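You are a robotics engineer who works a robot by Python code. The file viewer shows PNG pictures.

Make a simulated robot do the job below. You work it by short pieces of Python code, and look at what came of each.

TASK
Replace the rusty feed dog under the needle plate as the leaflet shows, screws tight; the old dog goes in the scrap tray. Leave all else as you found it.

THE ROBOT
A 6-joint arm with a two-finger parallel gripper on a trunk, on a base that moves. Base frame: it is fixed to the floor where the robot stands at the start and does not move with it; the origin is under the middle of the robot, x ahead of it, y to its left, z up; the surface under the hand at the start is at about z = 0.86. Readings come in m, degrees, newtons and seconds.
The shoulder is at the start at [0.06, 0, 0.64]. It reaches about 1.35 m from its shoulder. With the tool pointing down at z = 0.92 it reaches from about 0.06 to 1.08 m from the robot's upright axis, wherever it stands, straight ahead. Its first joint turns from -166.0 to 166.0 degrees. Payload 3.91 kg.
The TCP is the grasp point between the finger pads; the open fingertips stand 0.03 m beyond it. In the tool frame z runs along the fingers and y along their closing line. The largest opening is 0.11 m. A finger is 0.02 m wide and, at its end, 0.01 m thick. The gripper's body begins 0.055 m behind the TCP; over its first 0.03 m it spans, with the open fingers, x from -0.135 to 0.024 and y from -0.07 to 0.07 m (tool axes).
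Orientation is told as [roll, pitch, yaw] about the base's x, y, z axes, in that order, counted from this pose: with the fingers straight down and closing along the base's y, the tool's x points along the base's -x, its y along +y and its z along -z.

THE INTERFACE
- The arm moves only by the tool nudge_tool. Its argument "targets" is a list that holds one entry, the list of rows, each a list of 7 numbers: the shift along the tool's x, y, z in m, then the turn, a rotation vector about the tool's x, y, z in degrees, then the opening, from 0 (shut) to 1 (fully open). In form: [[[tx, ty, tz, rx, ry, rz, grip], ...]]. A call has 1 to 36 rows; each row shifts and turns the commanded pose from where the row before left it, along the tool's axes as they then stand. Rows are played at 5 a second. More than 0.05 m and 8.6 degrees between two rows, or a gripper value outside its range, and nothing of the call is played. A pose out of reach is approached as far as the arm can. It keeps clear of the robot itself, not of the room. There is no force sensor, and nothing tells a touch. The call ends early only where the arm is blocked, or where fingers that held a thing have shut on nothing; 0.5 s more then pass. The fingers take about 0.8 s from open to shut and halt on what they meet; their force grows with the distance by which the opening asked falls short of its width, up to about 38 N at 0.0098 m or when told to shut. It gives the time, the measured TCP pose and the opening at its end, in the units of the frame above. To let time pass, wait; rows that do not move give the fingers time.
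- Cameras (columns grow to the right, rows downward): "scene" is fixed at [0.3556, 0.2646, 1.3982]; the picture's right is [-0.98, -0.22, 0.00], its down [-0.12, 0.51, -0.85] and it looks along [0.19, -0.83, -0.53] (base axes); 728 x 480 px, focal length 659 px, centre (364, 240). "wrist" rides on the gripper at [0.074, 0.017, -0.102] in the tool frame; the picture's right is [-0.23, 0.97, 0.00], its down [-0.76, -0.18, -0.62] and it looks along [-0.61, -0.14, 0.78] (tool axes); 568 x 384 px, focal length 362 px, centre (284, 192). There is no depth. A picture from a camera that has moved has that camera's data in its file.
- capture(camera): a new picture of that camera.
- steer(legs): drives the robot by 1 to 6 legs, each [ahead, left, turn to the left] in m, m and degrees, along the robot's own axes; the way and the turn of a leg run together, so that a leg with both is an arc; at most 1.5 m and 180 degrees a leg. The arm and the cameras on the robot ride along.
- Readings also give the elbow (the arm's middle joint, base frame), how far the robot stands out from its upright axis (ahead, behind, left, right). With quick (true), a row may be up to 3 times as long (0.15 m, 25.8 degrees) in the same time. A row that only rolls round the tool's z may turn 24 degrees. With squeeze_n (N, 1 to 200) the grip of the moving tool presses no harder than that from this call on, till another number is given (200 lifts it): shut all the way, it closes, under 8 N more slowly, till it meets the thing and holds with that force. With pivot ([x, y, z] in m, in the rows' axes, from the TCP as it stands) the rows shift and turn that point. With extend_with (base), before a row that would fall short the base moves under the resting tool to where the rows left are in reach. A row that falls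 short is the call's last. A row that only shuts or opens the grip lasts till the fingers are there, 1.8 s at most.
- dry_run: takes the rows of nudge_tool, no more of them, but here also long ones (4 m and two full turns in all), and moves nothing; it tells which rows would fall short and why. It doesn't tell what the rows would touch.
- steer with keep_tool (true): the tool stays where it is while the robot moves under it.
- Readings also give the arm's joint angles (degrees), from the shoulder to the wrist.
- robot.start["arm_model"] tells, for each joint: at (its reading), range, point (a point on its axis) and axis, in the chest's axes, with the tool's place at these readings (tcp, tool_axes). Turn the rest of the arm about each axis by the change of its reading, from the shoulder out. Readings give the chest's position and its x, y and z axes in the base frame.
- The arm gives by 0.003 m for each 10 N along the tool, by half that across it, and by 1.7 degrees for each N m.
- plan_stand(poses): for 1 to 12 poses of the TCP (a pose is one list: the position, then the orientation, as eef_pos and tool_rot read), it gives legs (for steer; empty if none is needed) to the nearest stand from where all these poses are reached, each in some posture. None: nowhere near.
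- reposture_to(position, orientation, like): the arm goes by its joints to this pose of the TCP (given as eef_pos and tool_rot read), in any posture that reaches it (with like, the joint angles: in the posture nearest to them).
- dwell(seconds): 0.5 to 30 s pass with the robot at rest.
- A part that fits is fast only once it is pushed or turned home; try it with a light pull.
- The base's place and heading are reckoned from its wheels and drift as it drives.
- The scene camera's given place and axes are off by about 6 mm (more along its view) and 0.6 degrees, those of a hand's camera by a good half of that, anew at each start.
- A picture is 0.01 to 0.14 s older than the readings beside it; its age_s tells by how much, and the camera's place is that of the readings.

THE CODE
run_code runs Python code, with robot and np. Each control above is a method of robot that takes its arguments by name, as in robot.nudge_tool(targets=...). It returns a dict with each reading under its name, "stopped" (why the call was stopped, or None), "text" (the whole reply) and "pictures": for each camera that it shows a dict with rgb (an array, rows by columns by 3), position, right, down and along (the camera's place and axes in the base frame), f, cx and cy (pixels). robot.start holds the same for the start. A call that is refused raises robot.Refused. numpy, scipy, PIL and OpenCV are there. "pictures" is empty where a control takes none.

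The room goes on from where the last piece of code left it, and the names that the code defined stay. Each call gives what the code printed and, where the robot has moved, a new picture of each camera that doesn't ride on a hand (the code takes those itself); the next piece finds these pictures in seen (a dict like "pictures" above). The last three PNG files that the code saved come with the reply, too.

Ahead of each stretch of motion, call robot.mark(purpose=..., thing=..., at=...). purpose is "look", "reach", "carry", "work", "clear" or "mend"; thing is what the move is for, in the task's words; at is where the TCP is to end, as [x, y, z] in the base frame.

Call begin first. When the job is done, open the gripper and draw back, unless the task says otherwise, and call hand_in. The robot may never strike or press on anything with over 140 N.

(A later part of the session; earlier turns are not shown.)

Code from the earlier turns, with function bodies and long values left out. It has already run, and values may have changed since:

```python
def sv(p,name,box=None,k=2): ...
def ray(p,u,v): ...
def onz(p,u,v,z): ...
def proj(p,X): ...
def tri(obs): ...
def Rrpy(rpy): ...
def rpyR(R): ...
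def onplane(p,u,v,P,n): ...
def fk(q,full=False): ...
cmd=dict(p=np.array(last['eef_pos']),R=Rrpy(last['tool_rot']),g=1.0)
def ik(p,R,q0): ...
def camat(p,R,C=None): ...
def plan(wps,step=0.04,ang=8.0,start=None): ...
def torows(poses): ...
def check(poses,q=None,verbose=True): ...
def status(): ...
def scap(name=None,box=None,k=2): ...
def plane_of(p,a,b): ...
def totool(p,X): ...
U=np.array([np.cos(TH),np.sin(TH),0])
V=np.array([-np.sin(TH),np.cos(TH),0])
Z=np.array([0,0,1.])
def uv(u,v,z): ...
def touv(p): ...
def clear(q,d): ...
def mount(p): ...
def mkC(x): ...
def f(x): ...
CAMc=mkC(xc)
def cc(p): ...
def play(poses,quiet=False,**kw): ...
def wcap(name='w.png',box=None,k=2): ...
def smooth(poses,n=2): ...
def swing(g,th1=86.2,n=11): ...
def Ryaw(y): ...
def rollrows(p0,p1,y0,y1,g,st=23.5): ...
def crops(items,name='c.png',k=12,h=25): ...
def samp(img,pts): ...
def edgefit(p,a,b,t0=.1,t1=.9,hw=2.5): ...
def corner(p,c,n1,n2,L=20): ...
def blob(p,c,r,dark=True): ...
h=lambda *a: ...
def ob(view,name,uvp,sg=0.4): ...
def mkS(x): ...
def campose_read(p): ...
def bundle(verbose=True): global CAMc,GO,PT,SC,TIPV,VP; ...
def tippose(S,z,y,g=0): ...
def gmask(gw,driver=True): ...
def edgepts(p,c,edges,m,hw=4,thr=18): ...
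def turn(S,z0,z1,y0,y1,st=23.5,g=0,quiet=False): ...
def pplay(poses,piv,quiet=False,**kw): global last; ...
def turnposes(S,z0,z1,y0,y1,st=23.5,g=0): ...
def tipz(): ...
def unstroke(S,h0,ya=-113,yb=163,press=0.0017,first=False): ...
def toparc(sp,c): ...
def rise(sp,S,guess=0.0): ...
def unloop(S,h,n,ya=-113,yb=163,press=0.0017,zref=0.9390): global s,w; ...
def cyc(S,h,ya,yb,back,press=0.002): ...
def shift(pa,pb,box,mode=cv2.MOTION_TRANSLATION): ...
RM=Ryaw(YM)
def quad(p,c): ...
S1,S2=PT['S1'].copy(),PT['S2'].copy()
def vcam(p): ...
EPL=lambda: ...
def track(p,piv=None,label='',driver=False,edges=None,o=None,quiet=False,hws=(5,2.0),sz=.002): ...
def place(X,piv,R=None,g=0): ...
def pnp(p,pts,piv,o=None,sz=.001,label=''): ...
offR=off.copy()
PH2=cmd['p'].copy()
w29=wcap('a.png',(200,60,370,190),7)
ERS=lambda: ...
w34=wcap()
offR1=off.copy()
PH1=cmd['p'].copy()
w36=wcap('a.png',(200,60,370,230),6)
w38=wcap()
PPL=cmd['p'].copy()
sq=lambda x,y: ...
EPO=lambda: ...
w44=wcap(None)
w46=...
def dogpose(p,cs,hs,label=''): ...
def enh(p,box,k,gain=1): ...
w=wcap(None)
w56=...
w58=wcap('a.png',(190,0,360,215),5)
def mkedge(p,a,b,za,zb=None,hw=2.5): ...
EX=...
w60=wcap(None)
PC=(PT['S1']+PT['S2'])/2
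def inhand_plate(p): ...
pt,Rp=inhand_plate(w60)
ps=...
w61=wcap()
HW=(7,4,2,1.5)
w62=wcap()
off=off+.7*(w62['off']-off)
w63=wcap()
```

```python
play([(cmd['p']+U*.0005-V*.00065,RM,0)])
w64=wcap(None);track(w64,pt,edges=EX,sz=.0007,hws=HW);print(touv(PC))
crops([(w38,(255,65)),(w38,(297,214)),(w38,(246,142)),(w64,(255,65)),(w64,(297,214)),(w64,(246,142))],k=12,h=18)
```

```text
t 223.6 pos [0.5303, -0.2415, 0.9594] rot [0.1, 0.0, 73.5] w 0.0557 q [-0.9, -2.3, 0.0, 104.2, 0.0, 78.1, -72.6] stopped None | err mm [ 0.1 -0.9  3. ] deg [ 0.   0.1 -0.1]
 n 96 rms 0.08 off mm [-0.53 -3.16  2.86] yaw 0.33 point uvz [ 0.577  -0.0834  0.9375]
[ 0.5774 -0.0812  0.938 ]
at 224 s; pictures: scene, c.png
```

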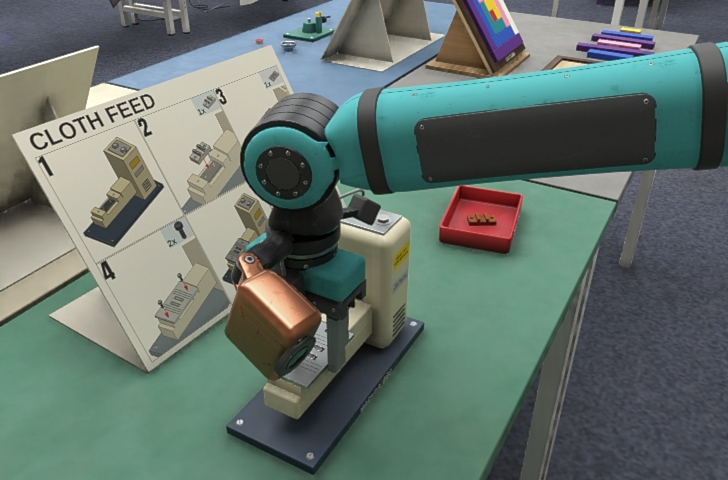

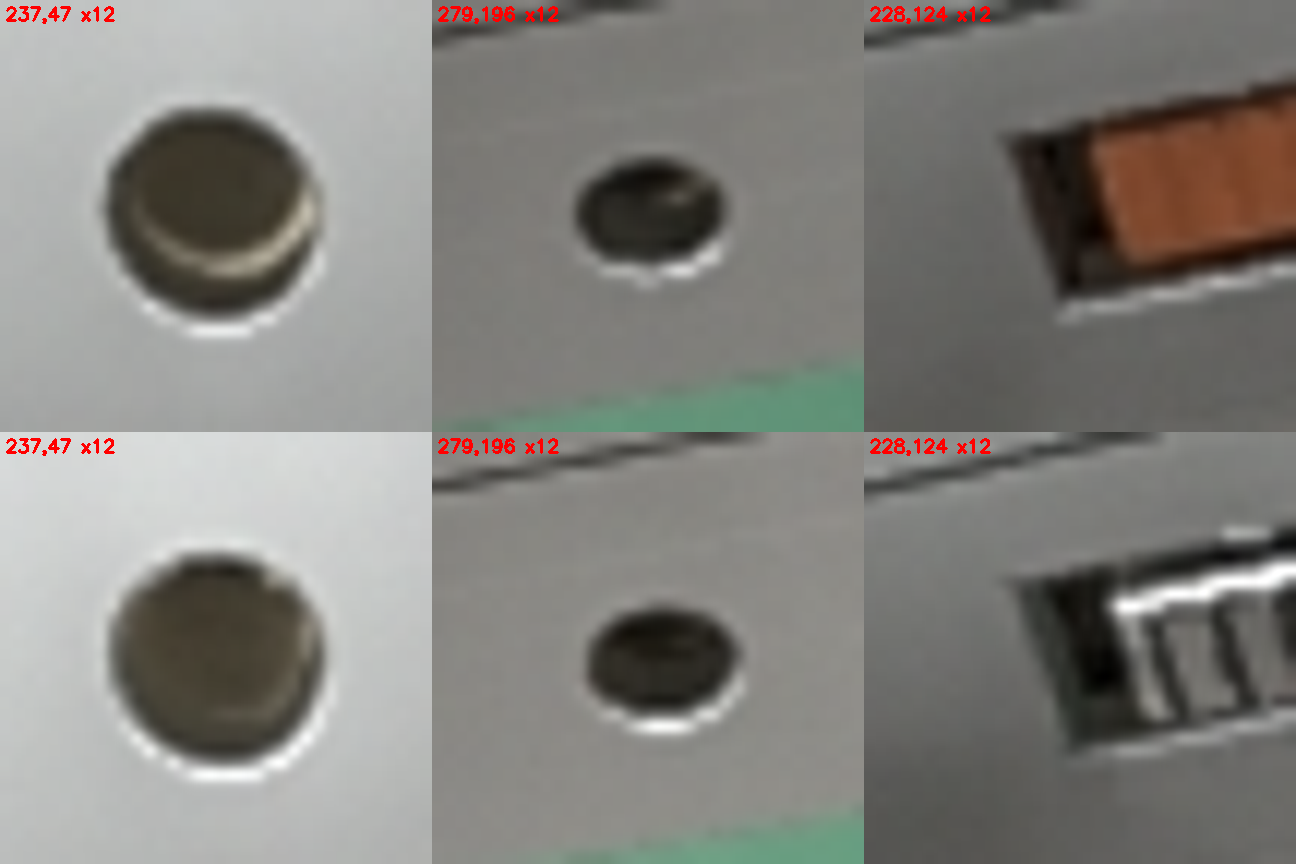

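```python
play([(cmd['p']+U*.0001+V*.0003-Z*.0006,RM,0),(cmd['p']+U*.0001+V*.0003-Z*.0025,RM,0)])
w65=wcap();track(w65,pt,edges=EX[:3]+EX[4:],sz=.002,hws=HW);print(touv(PC))
crops([(w38,(255,65)),(w38,(297,214)),(w38,(246,142)),(w65,(255,65)),(w65,(297,214)),(w65,(246,142))],k=12,h=18)
```

```text
t 224.1 pos [0.5317, -0.2415, 0.9598] rot [0.1, 0.0, 73.5] w 0.0557 q [-0.9, -2.2, 0.0, 104.1, 0.0, 78.0, -72.6] stopped None | err mm [ 1.3 -1.2  5.9] deg [ 0.   0.1 -0.1]
 n 78 rms 0.06 off mm [ 1.04 -1.21  5.7 ] yaw -0.22 point uvz [ 0.578  -0.0808  0.9378]
[ 0.5774 -0.0812  0.938 ]
at 224 s; pictures: scene, w.png, c.png
```

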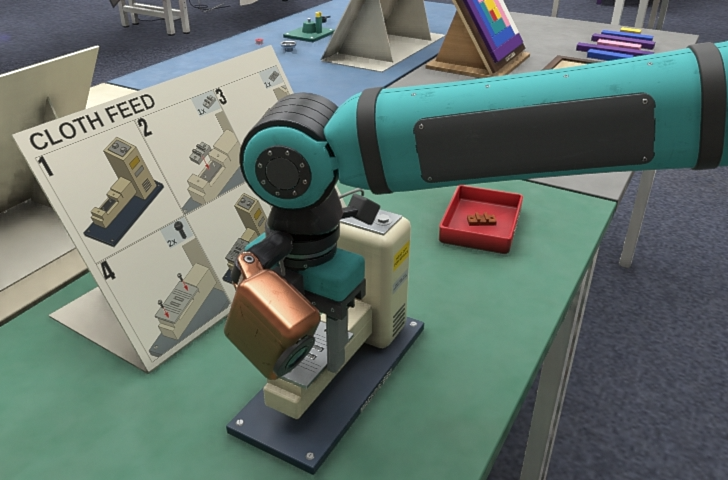

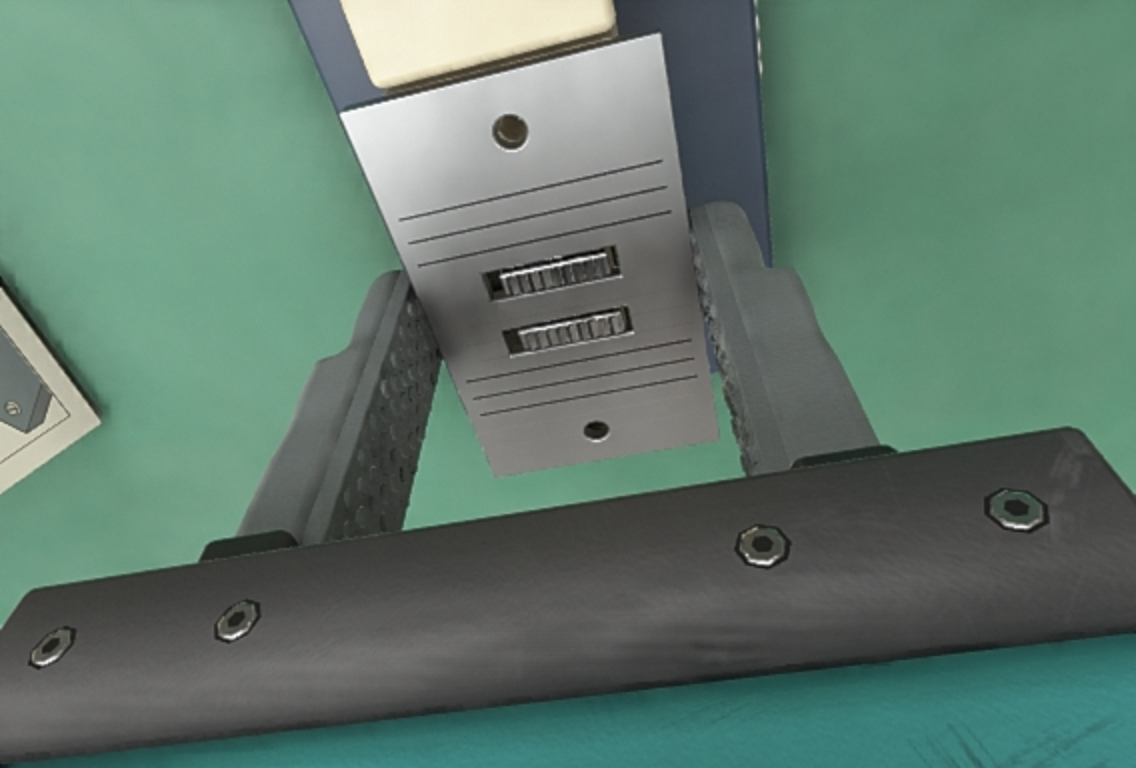

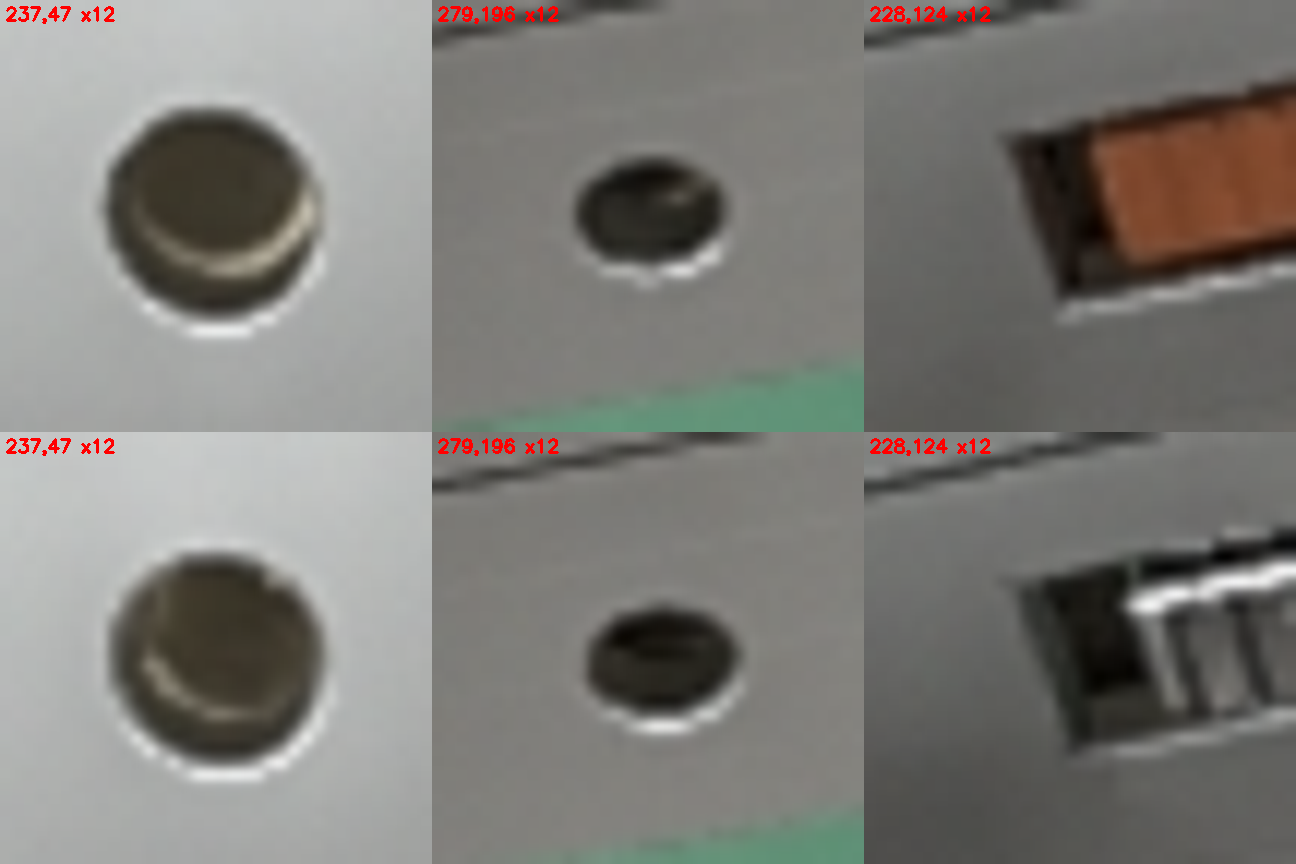

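```python
robot.mark(purpose='clear',thing='needle plate',at=(cmd['p']+[0,0,.025]).tolist())
play([(cmd['p']-U*.0004+Z*.001,RM,0),(cmd['p']-U*.0004+Z*.001,RM,.63)])
w66=wcap();track(w66,pt,edges=EX[:3]+EX[4:],sz=.002,hws=HW,label='outer');track(w66,pt,edges=EPL()[:3]+[(PT['A'],PT['B'])],sz=.002,hws=HW,label='plate')
crops([(w38,(255,65)),(w38,(297,214)),(w38,(246,142)),(w66,(255,65)),(w66,(297,214)),(w66,(246,142))],k=12,h=18)
```

```text
t 224.9 pos [0.5317, -0.2421, 0.9586] rot [0.1, 0.0, 73.5] w 0.0688 q [-0.9, -2.2, 0.0, 104.3, 0.0, 77.9, -72.6] stopped None | err mm [ 1.7 -1.9  3.7] deg [ 0.   0.1 -0.1]
outer n 78 rms 0.07 off mm [ 1.86 -1.18  2.4 ] yaw -0.33 point uvz [ 0.5784 -0.0806  0.9355]
plate n 35 rms 0.05 off mm [ 0.85 -1.71  2.66] yaw -0.01 point uvz [ 0.5776 -0.0813  0.9358]
at 225 s; pictures: scene, w.png, c.png
```

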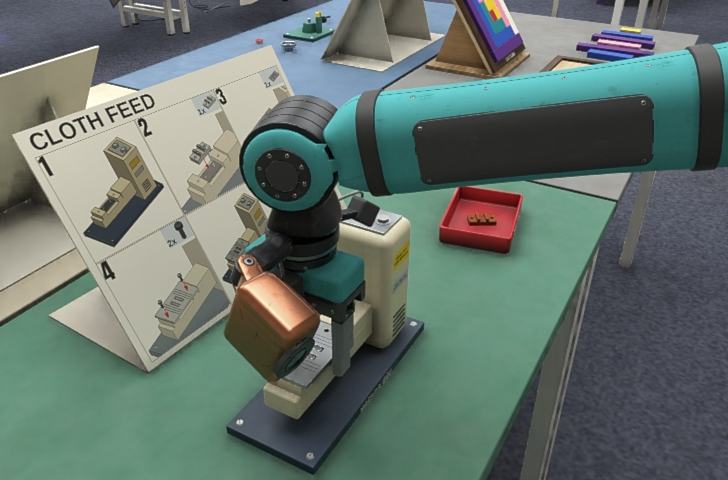

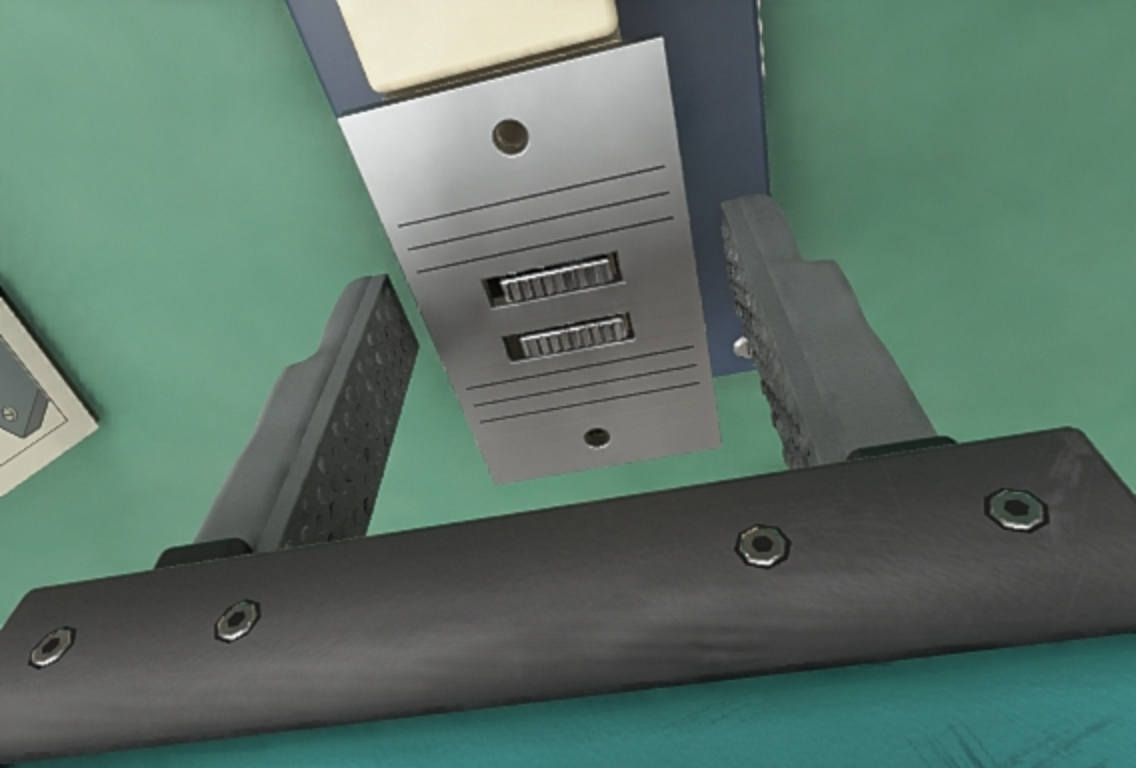

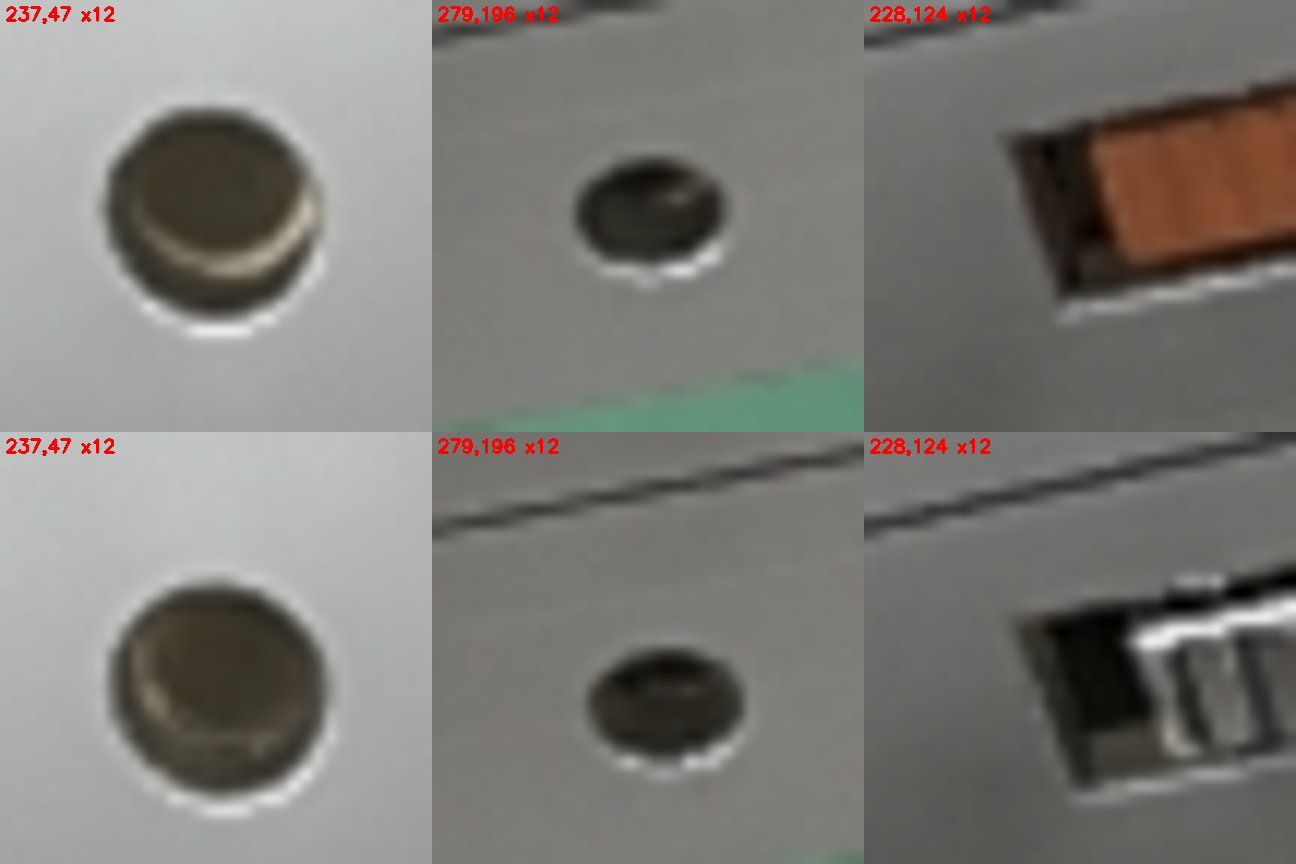

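```python
robot.mark(purpose='reach',thing='rear screw',at=PH1.tolist())
off=offR1.copy()
ps=smooth(plan([(cmd['p']+[0,0,.026],RM,.63,.013),(uv(.55,0.07,.985),RM,.35,.045),(PH1+[0,0,.04]-V*.01,RM,.19,.04),(PH1+[0,0,.010],RM,.19,.015),(PH1+Z*.0003,RM,.19,.005)]))
play(ps);w67=wcap('a.png',(200,60,370,230),6);track(w67,edges=ERS(),sz=.0005);track(w36,edges=ERS(),sz=.0005)
```

```text
t 228.1 pos [0.5465, 0.0285, 0.9033] rot [0.0, 0.0, 73.6] w 0.0208 q [-25.5, 6.1, 0.0, 100.6, 0.0, 73.1, -48.1] stopped None | err mm [-0.4 -0.6  2.8] deg [0. 0. 0.]
 n 30 rms 0.11 off mm [ 0.28 -1.26  3.17] yaw -0.01 point uvz [0.5171 0.1812 0.8733]
 n 30 rms 0.07 off mm [ 0.35 -1.18  2.33] yaw -0.01 point uvz [0.5171 0.1813 0.8721]
at 228 s; pictures: scene, a.png
```

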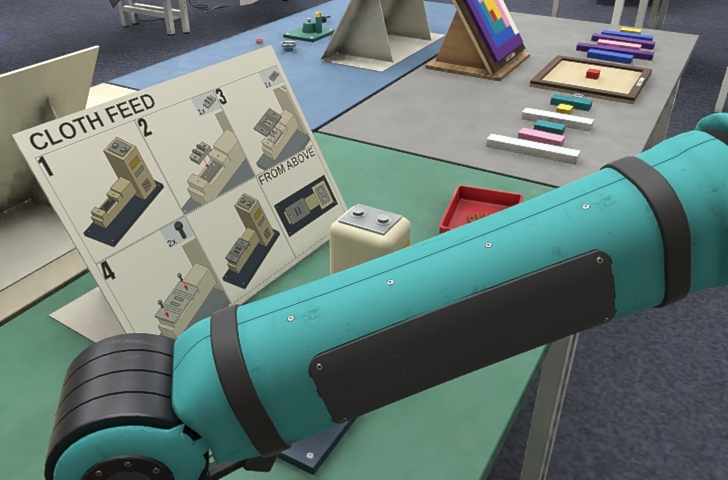

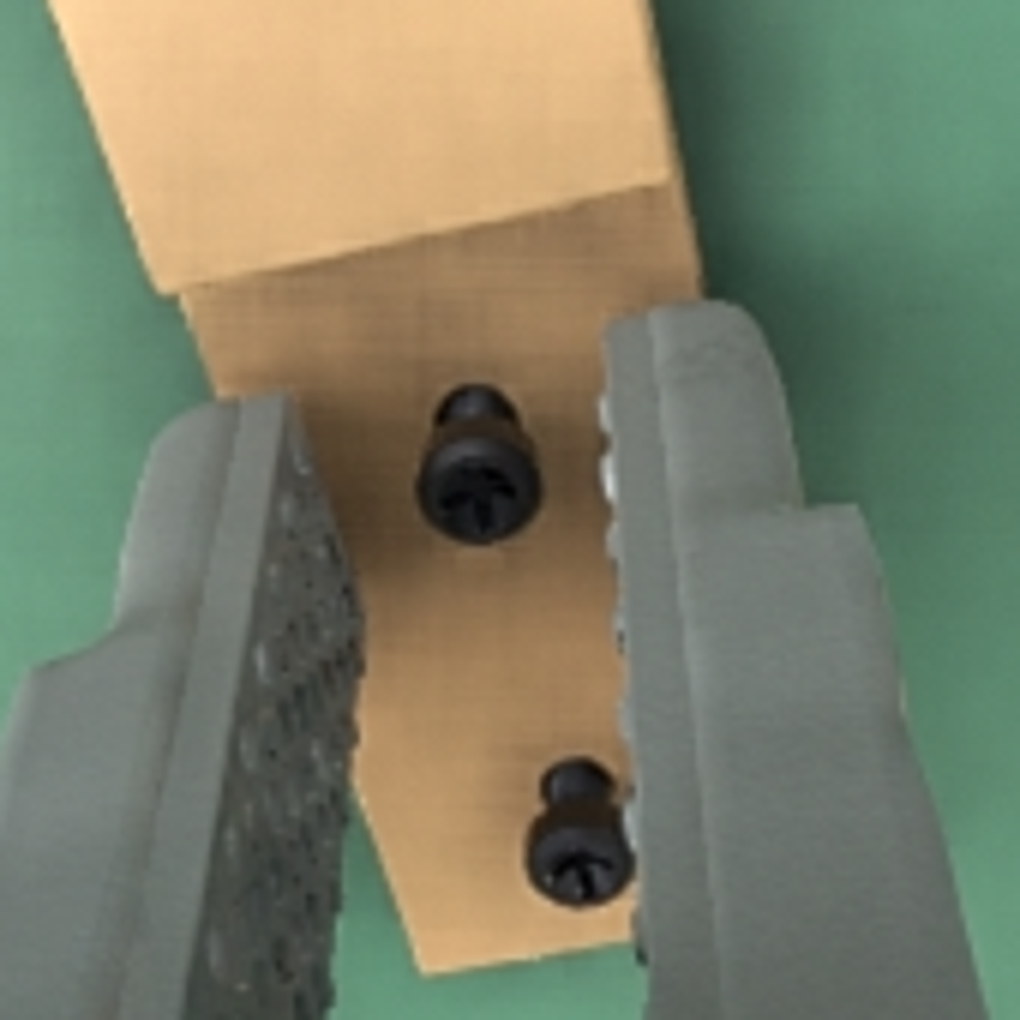

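```python
p=cmd['p']-Z*.0008
play([(p,RM,.19),(p,RM,0)],squeeze_n=15)
robot.mark(purpose='carry',thing='rear screw',at=[S2[0],S2[1],0.97])
play(plan([(cmd['p']+[0,0,.014],RM,0,.005)]));w68=wcap('a.png',(240,90,330,170),12)
sv(w34,'b.png',(240,90,330,170),12)
```

```text
t 229.2 pos [0.5485, 0.0282, 0.9032] rot [0.1, 0.1, 73.6] w 0.0081 q [-25.5, 6.2, 0.0, 100.6, -0.1, 73.2, -48.1] stopped None | err mm [ 1.6 -0.9  3.5] deg [-0.1  0.1 -0. ]
t 230.3 pos [0.5483, 0.0297, 0.9153] rot [0.1, 0.1, 73.6] w 0.0081 q [-25.6, 6.0, 0.0, 99.4, -0.1, 74.6, -48.0] stopped None | err mm [1.4 0.6 1.6] deg [-0.1  0.1 -0. ]
at 230 s; pictures: scene, a.png, b.png
```

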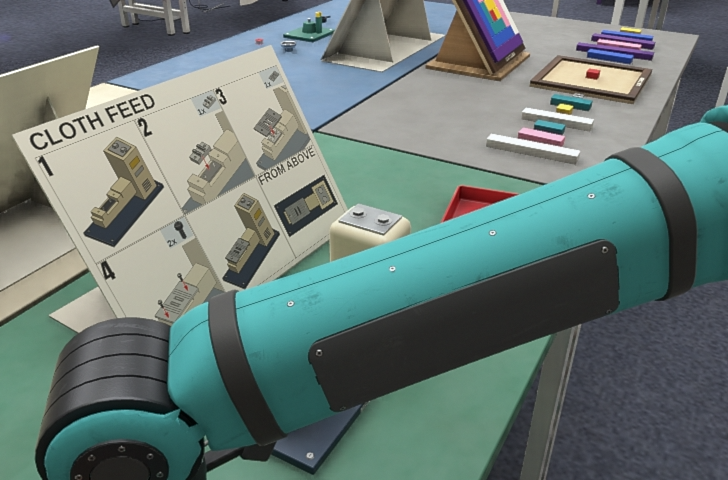

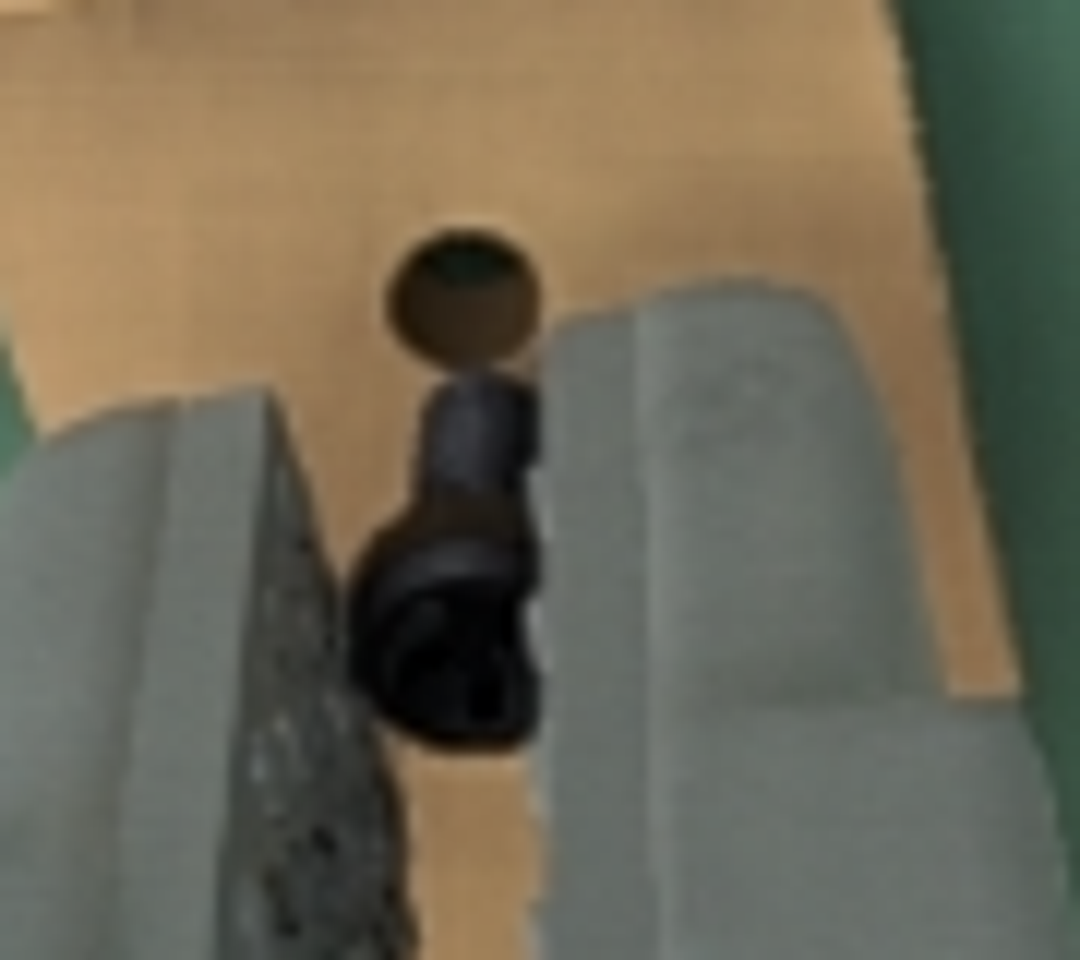

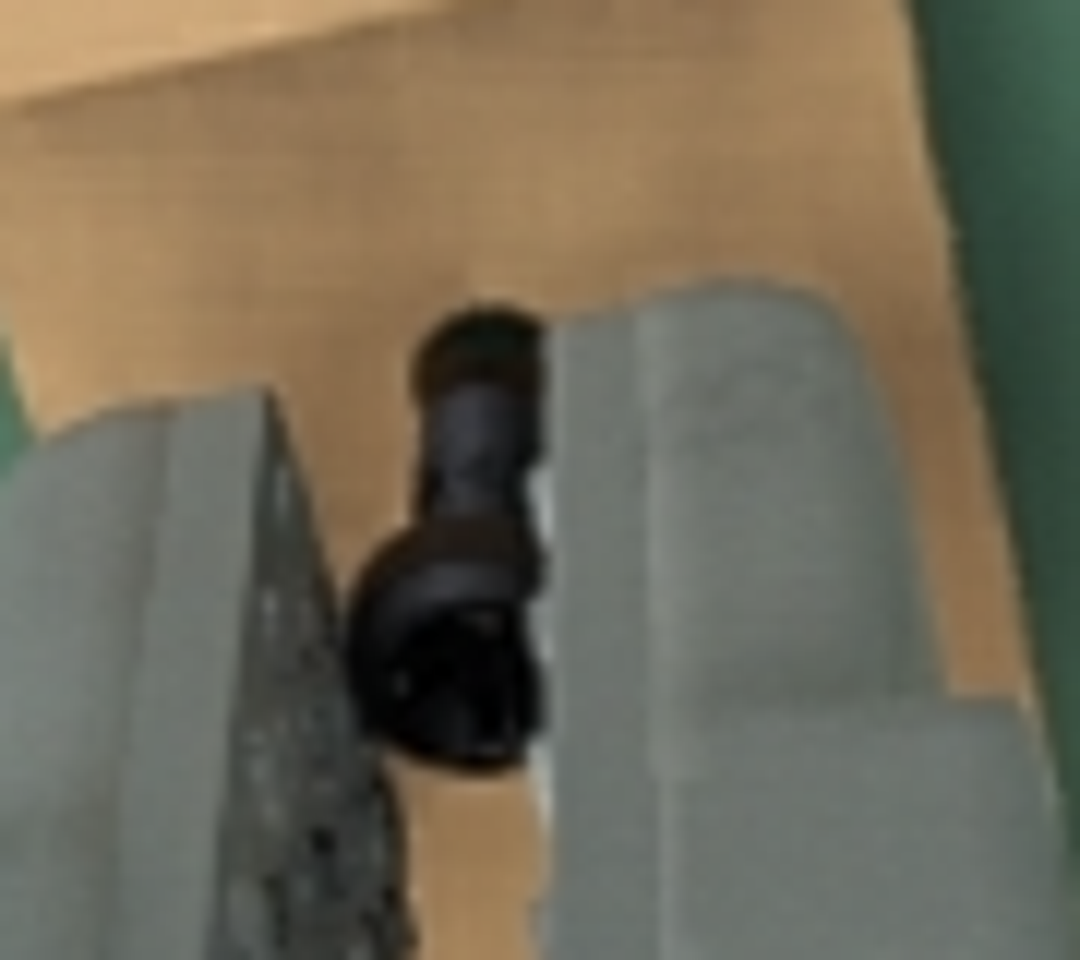

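```python
S1,S2=PT['S1'].copy(),PT['S2'].copy()
st=np.array([0.0003,0.0,0.0428]);off=np.array([0.0010,-0.0010,0.0022])
EP4=lambda:[(PT[a],PT[b]) for a,b in('AB','BC','CD','DA')]+[(PT['B'],PT['B']*.7+PT['C']*.3),(PT['A'],PT['A']*.7+PT['D']*.3),(PT['A'],PT['A']*.75+PT['B']*.25),(PT['B'],PT['B']*.75+PT['A']*.25)]
T2=S2-U*.0004+V*.0001
def at(T,z): return np.array([T[0],T[1],z])
ps=smooth(plan([(cmd['p']+[0,0,.03]-V*.01,RM,0,.03),place(uv(0.555,0.03,0.955),st)+(0.045,),place(at(T2,.96)+V*.015,st)+(0.045,),place(at(T2,.9425),st)+(0.009,)]))
play(ps);w69=wcap('a.png',(200,60,370,190),7);track(w69,st,edges=EP4(),sz=.001,hws=(4,2,1.5));print(touv(T2))
```

```text
t 233.0 pos [0.5206, -0.2745, 0.9862] rot [0.2, 0.0, 73.7] w 0.0081 q [2.5, -3.5, 0.0, 102.6, 0.0, 80.9, -76.1] stopped None | err mm [ 1.  -0.6  3.1] deg [0.1 0.2 0.1]
 n 81 rms 0.07 off mm [ 0.92 -1.08  2.95] yaw 0.15 point uvz [ 0.577  -0.1172  0.9433]
[ 0.577  -0.1171  0.9396]
at 233 s; pictures: scene, a.png
```

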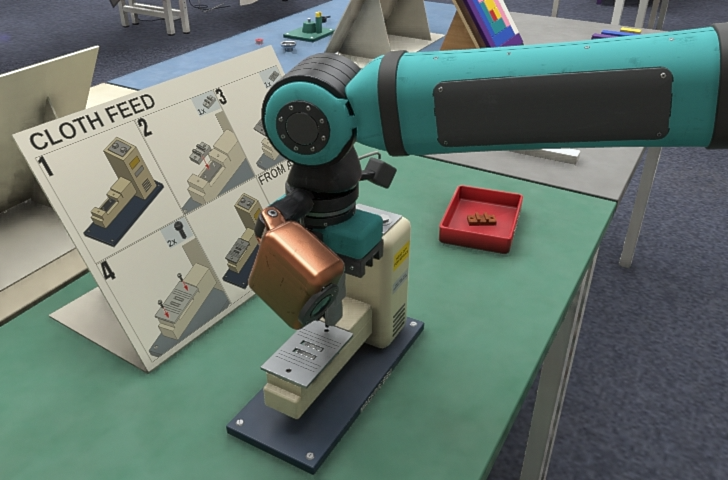

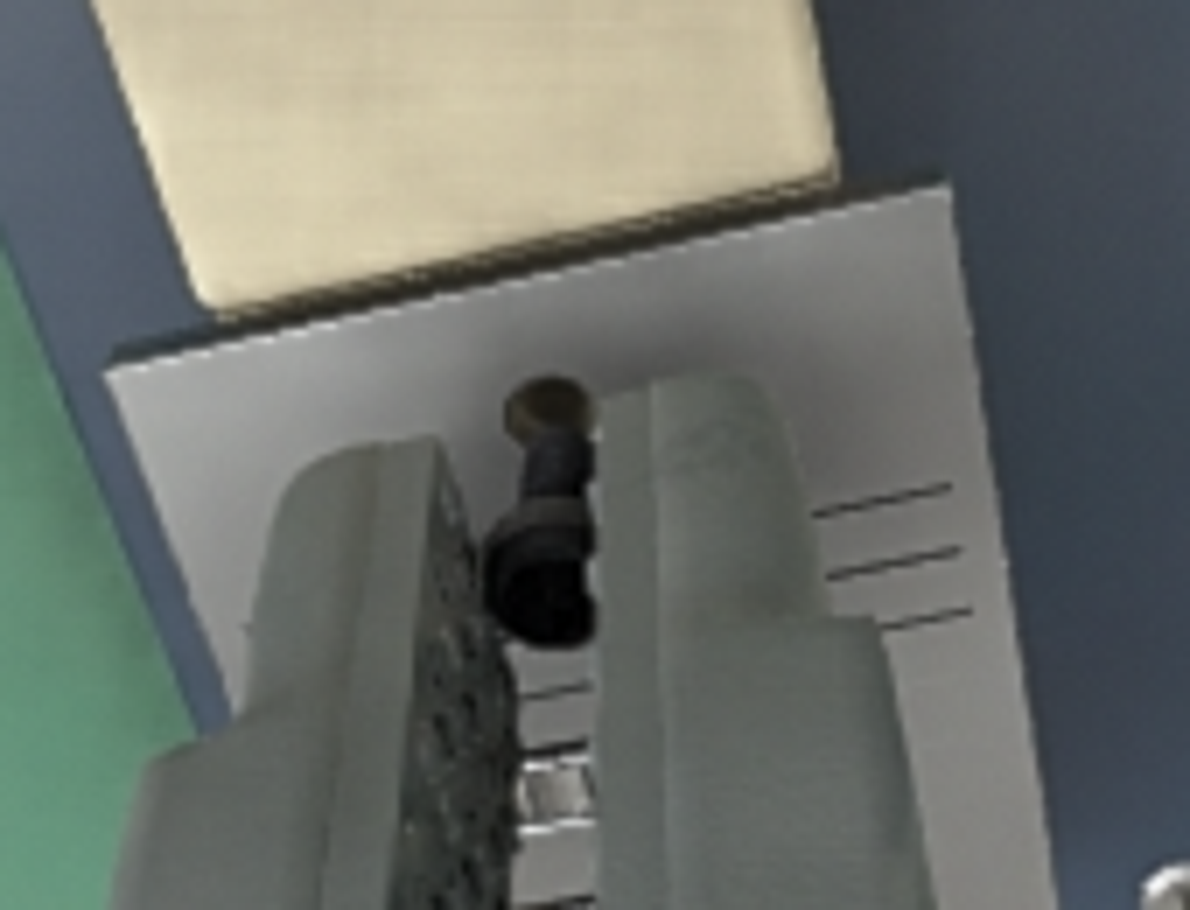

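```python
ct=camat(np.zeros(3),np.eye(3),CAMc);print(onplane(ct,280,124.5,st,np.array([0,0,1.])))
st[1]=0.0003;off=off+.7*(w69['off']-off)
def insert(T,st,zend=0.9272):
    global off,w
    play(plan([place(at(T,.9355),st)+(.0025,)]))
    w=wcap('a.png',(200,60,370,190),7);track(w,st,edges=EP4(),sz=.001,hws=(4,2,1.5));X=w['ep']+w['eR']@st;e=(X-T)[:2];print(e)
    if np.linalg.norm(e)<.001 and X[2]<.937:
        off[:2]+=.7*e
        play(plan([place(at(T,.9315),st)+(.002,)]))
        w=wcap('b.png',(200,60,370,190),7);track(w,st,edges=EP4(),sz=.002,hws=(4,2,1.5));X=w['ep']+w['eR']@st
insert(T2,st)
```

```text
[0.0004 0.0001 0.0428]
t 234.3 pos [0.5209, -0.2751, 0.9794] rot [0.0, 0.1, 73.6] w 0.0081 q [2.4, -3.4, 0.0, 103.3, -0.1, 80.1, -76.0] stopped None | err mm [ 1.  -1.1  3.8] deg [-0.1  0.   0. ]
 n 80 rms 0.08 off mm [ 0.39 -0.97  3.26] yaw 0.2 point uvz [ 0.5765 -0.1171  0.936 ]
[-0.0006  0.0001]
t 235.3 pos [0.5222, -0.2755, 0.9754] rot [0.1, 0.1, 73.6] w 0.0081 q [2.5, -3.3, 0.0, 103.6, 0.0, 79.7, -76.1] stopped None | err mm [ 1.9 -1.5  3.8] deg [-0.1  0.1 -0. ]
 n 62 rms 0.09 off mm [ 0.93 -1.41  2.79] yaw 0.18 point uvz [ 0.5775 -0.1174  0.9316]
at 235 s; pictures: scene, a.png, b.png
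```

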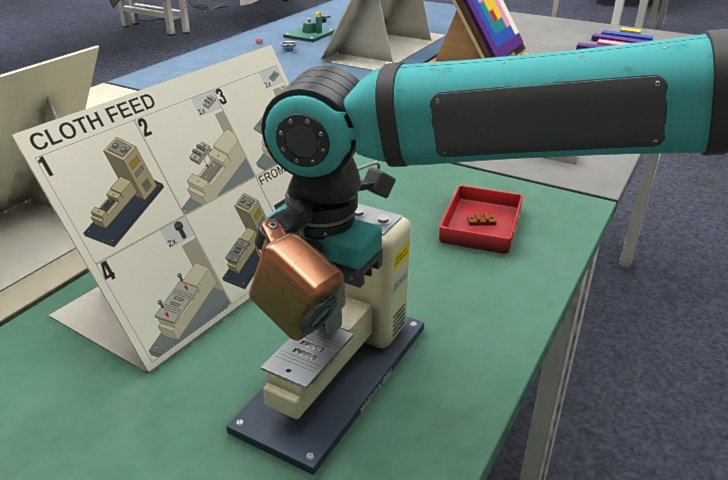

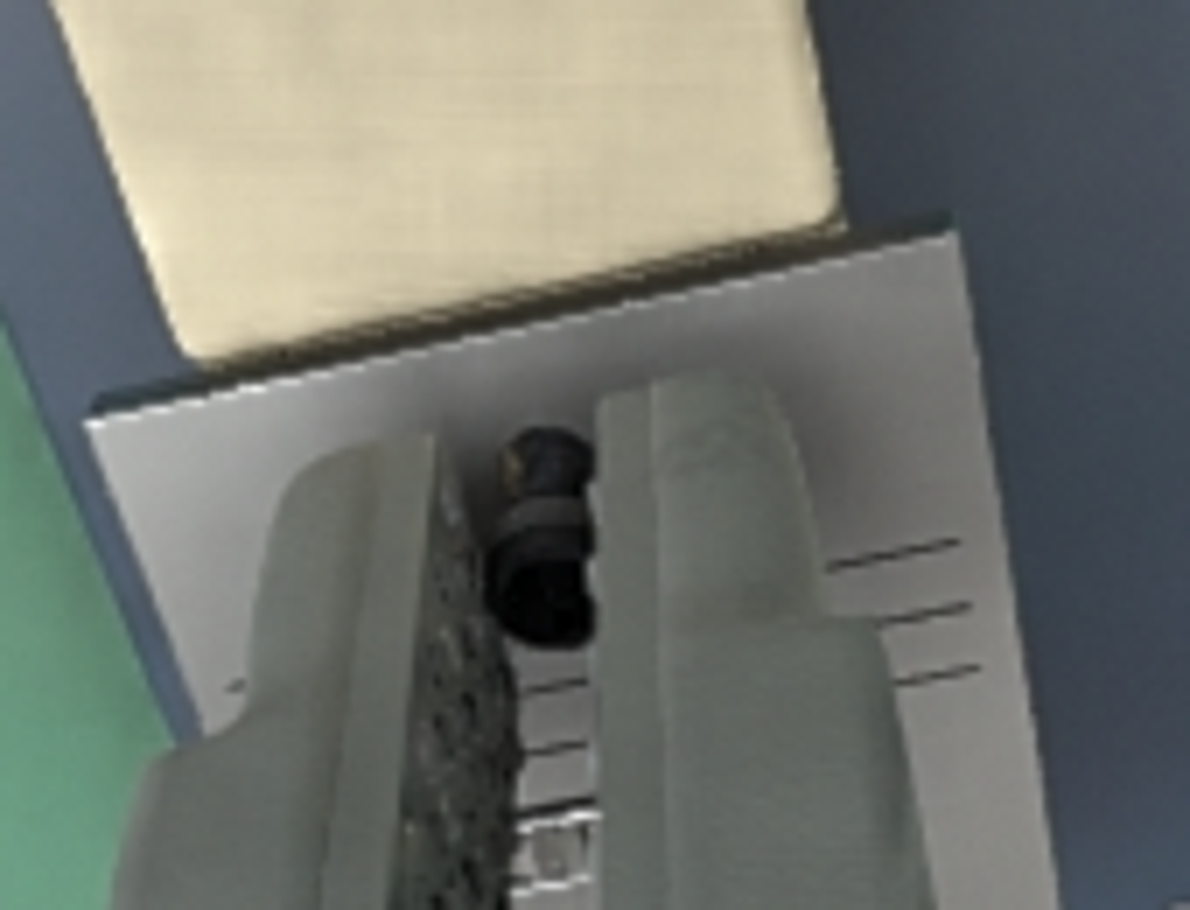

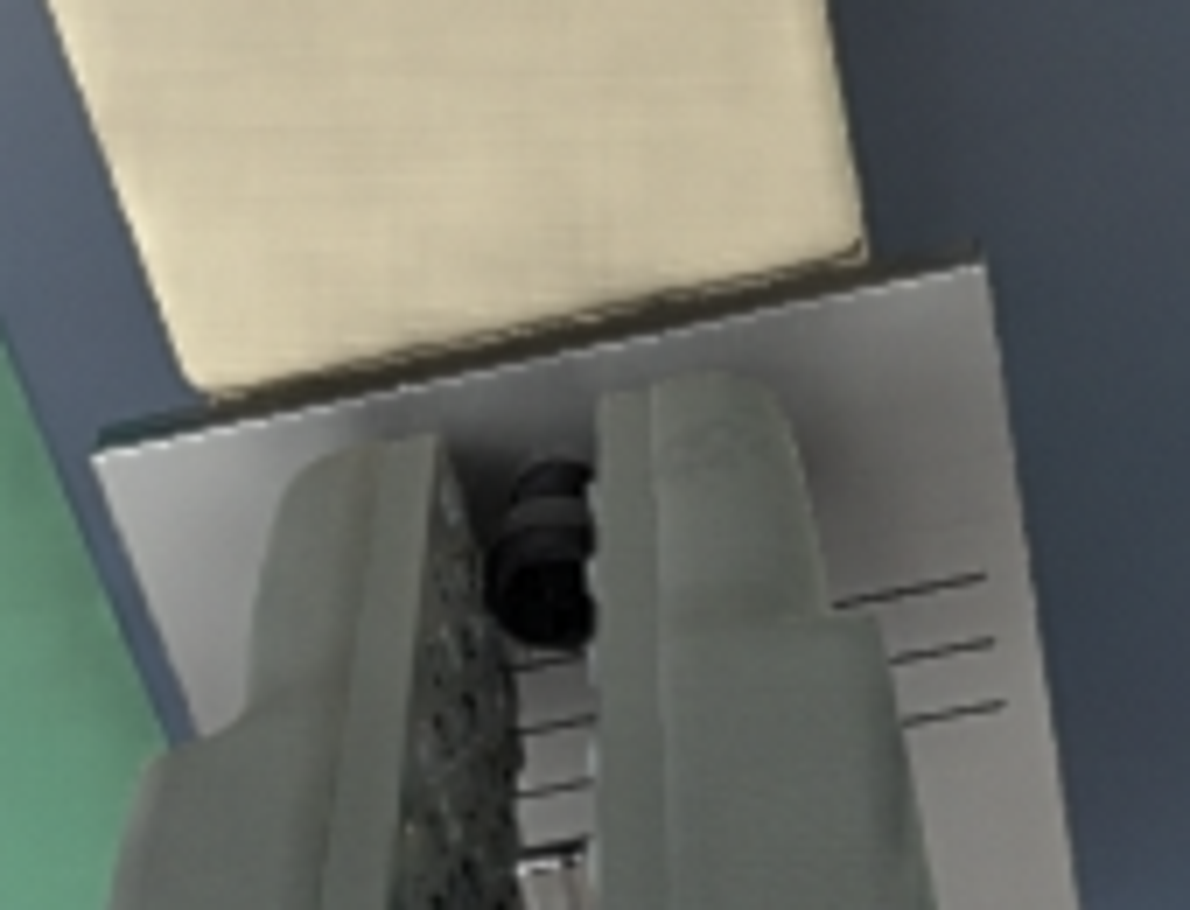

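```python
off[:2]+=[.0002,-.0002]
play(plan([place(at(T2,.9266),st)+(.002,)]))
w=wcap(None);track(w,st,edges=EP4(),sz=.002,hws=(4,2,1.5));X=w['ep']+w['eR']@st
if X[2]<.9290:
    robot.mark(purpose='clear',thing='rear screw',at=(cmd['p']+[0,0,.02]).tolist())
    play(plan([(None,None,0.19)]));w70=wcap('a.png',(200,60,370,190),7)
    offM2=off.copy();off=offR.copy()
    robot.mark(purpose='reach',thing='front screw',at=PH2.tolist())
    ps=smooth(plan([(cmd['p']+[0,0,.02],RM,.19,.007),(uv(.55,0.09,.985),RM,.19,.045),(PH2+[0,0,.04]-V*.008,RM,.19,.045),(PH2+[0,0,.010],RM,.19,.015),(PH2-Z*.0004-V*.0004,RM,.19,.0055)]))
    play(ps);w71=wcap('b.png',(200,60,370,190),7);track(w71,edges=ERS(),sz=.0005);track(w29,edges=ERS(),sz=.0005)
```

```text
t 236.3 pos [0.5213, -0.2745, 0.9715] rot [-0.1, 0.0, 73.6] w 0.0081 q [2.4, -3.4, 0.0, 104.1, 0.0, 79.1, -76.0] stopped None | err mm [ 1.2 -0.7  4.8] deg [-0.  -0.1  0. ]
 n 60 rms 0.1 off mm [ 0.69 -0.95  3.57] yaw 0.25 point uvz [ 0.5769 -0.1168  0.9274]
t 236.9 pos [0.5212, -0.2749, 0.9713] rot [0.0, 0.0, 73.6] w 0.0213 q [2.5, -3.3, 0.0, 104.1, 0.0, 79.1, -76.1] stopped None | err mm [ 1.1 -1.1  4.6] deg [0. 0. 0.]
t 240.7 pos [0.5572, 0.0629, 0.9058] rot [0.0, 0.1, 73.6] w 0.0213 q [-27.8, 8.4, 0.0, 97.6, 0.0, 73.9, -45.8] stopped None | err mm [0.5 0.3 4.8] deg [-0.1  0.   0. ]
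 n 24 rms 0.11 off mm [ 0.31 -0.03  4.17] yaw 0.02 point uvz [0.5167 0.2173 0.8747]
 n 24 rms 0.05 off mm [ 0.75 -0.44  1.64] yaw 0.02 point uvz [0.5172 0.2174 0.8726]
at 241 s; pictures: scene, a.png, b.png
```

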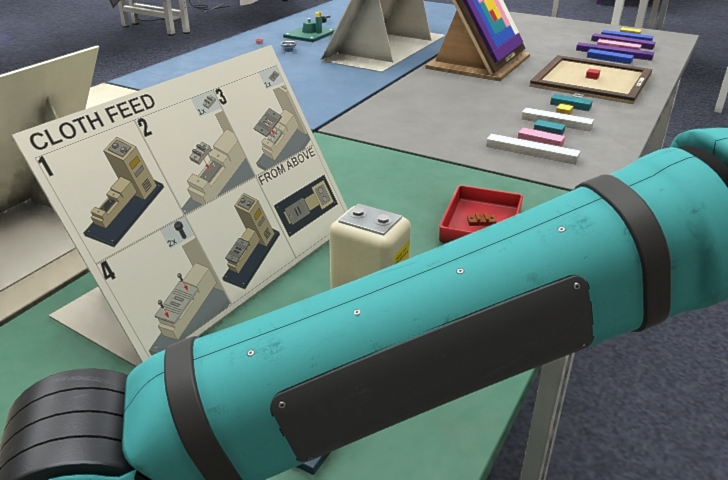

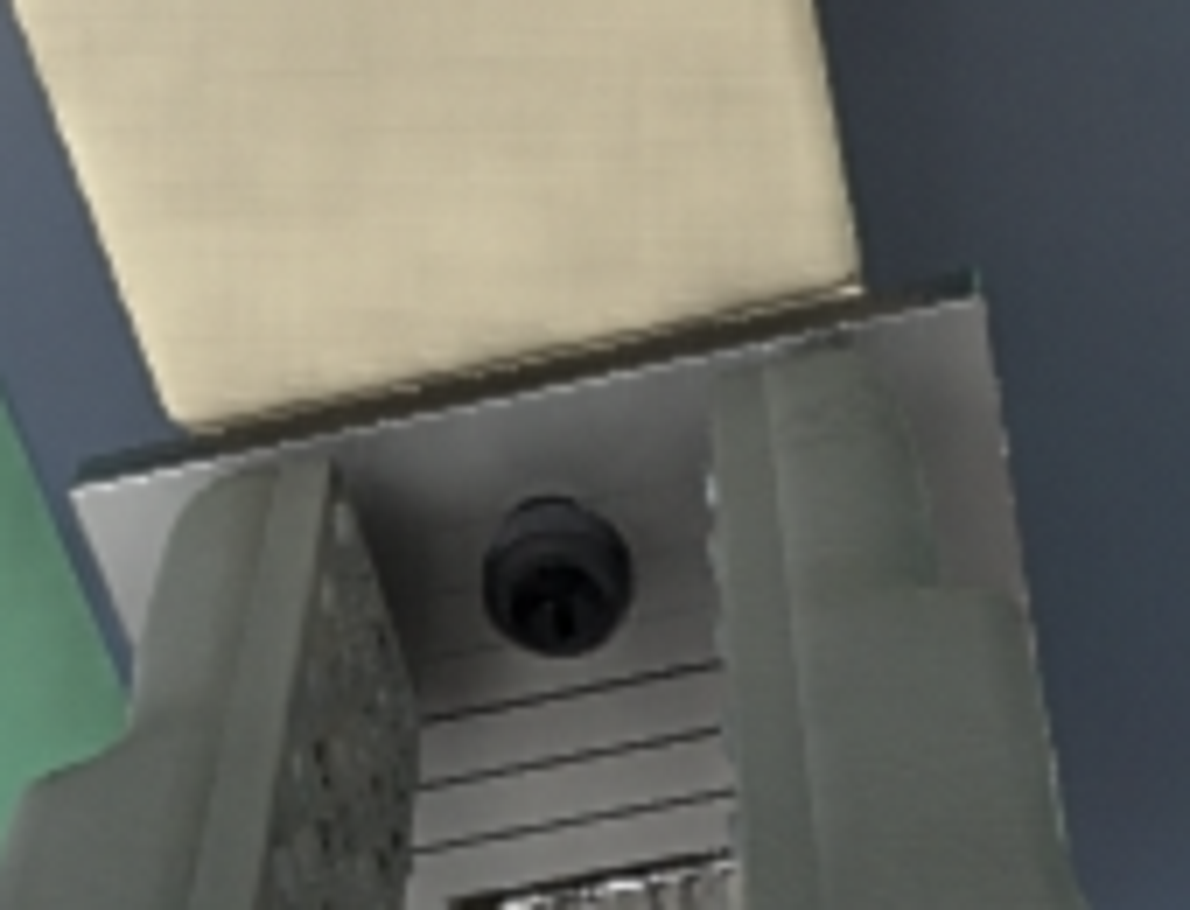

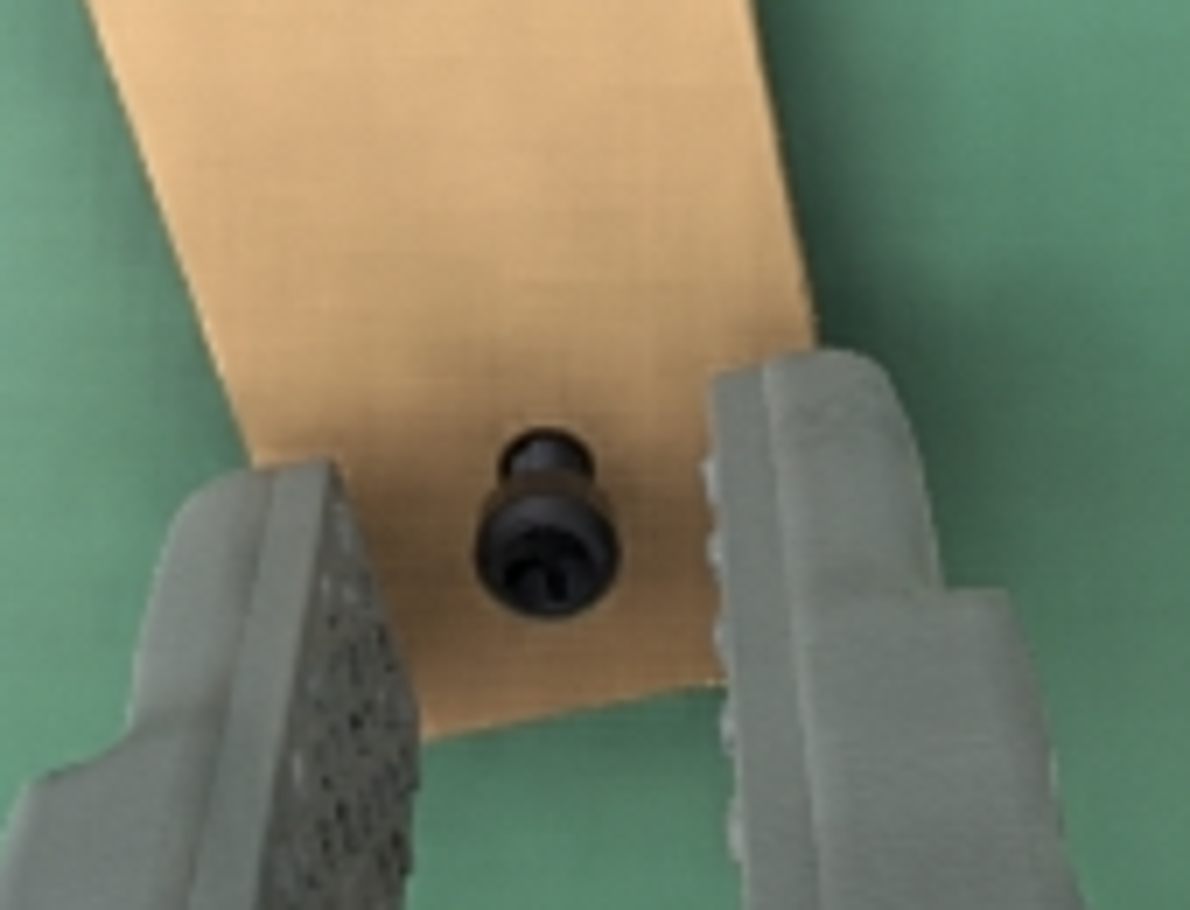

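```python
p=cmd['p']-Z*.0022+U*.0005-V*.0007
play([(p,RM,.19),(p,RM,0)]);w72=wcap(None);track(w72,edges=ERS(),sz=.001,o=np.array([.0003,0,.004]))
robot.mark(purpose='carry',thing='front screw',at=[S1[0],S1[1],0.97])
T1=S1-U*.0005+V*.0001;st=np.array([0.0006,0.0001,0.0426]);off=np.array([0.0005,-0.0008,0.0030]);p0=cmd['p'].copy()
ps=plan([(p0+[0,0,.012],RM,0,.005),(p0+[0,0,.04]-V*.01,RM,0,.028),place(uv(0.555,0.06,0.955),st)+(0.045,),place(at(T1,.96)+V*.012,st)+(0.045,),place(at(T1,.9445),st)+(0.009,)])
ps=ps[:3]+smooth(ps)[3:]
play(ps);w73=wcap('a.png',(240,90,330,170),12);track(w73,st,edges=EP4(),sz=.001,hws=(4,2,1.5));print(touv(T1));sv(w73,'w.png')
```

```text
t 241.8 pos [0.5579, 0.0622, 0.9027] rot [0.0, 0.2, 73.7] w 0.0079 q [-27.7, 8.4, 0.0, 97.9, -0.2, 73.7, -45.9] stopped None | err mm [0.9 0.4 3.9] deg [-0.2  0.1  0.1]
 n 27 rms 0.07 off mm [ 0.72 -0.71  3.63] yaw -0.02 point uvz [0.5178 0.2161 0.872 ]
t 245.1 pos [0.5418, -0.2068, 0.9877] rot [0.1, 0.1, 73.7] w 0.0079 q [-4.5, -1.5, 0.0, 100.4, -0.1, 81.0, -69.2] stopped None | err mm [ 1.4 -2.   3.6] deg [-0.1  0.1  0.1]
 n 20 rms 0.04 off mm [-0.24 -0.64  3.33] yaw 0.29 point uvz [ 0.5761 -0.0452  0.9448]
[ 0.5769 -0.0451  0.9396]
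at 245 s; pictures: scene, a.png, w.png
```

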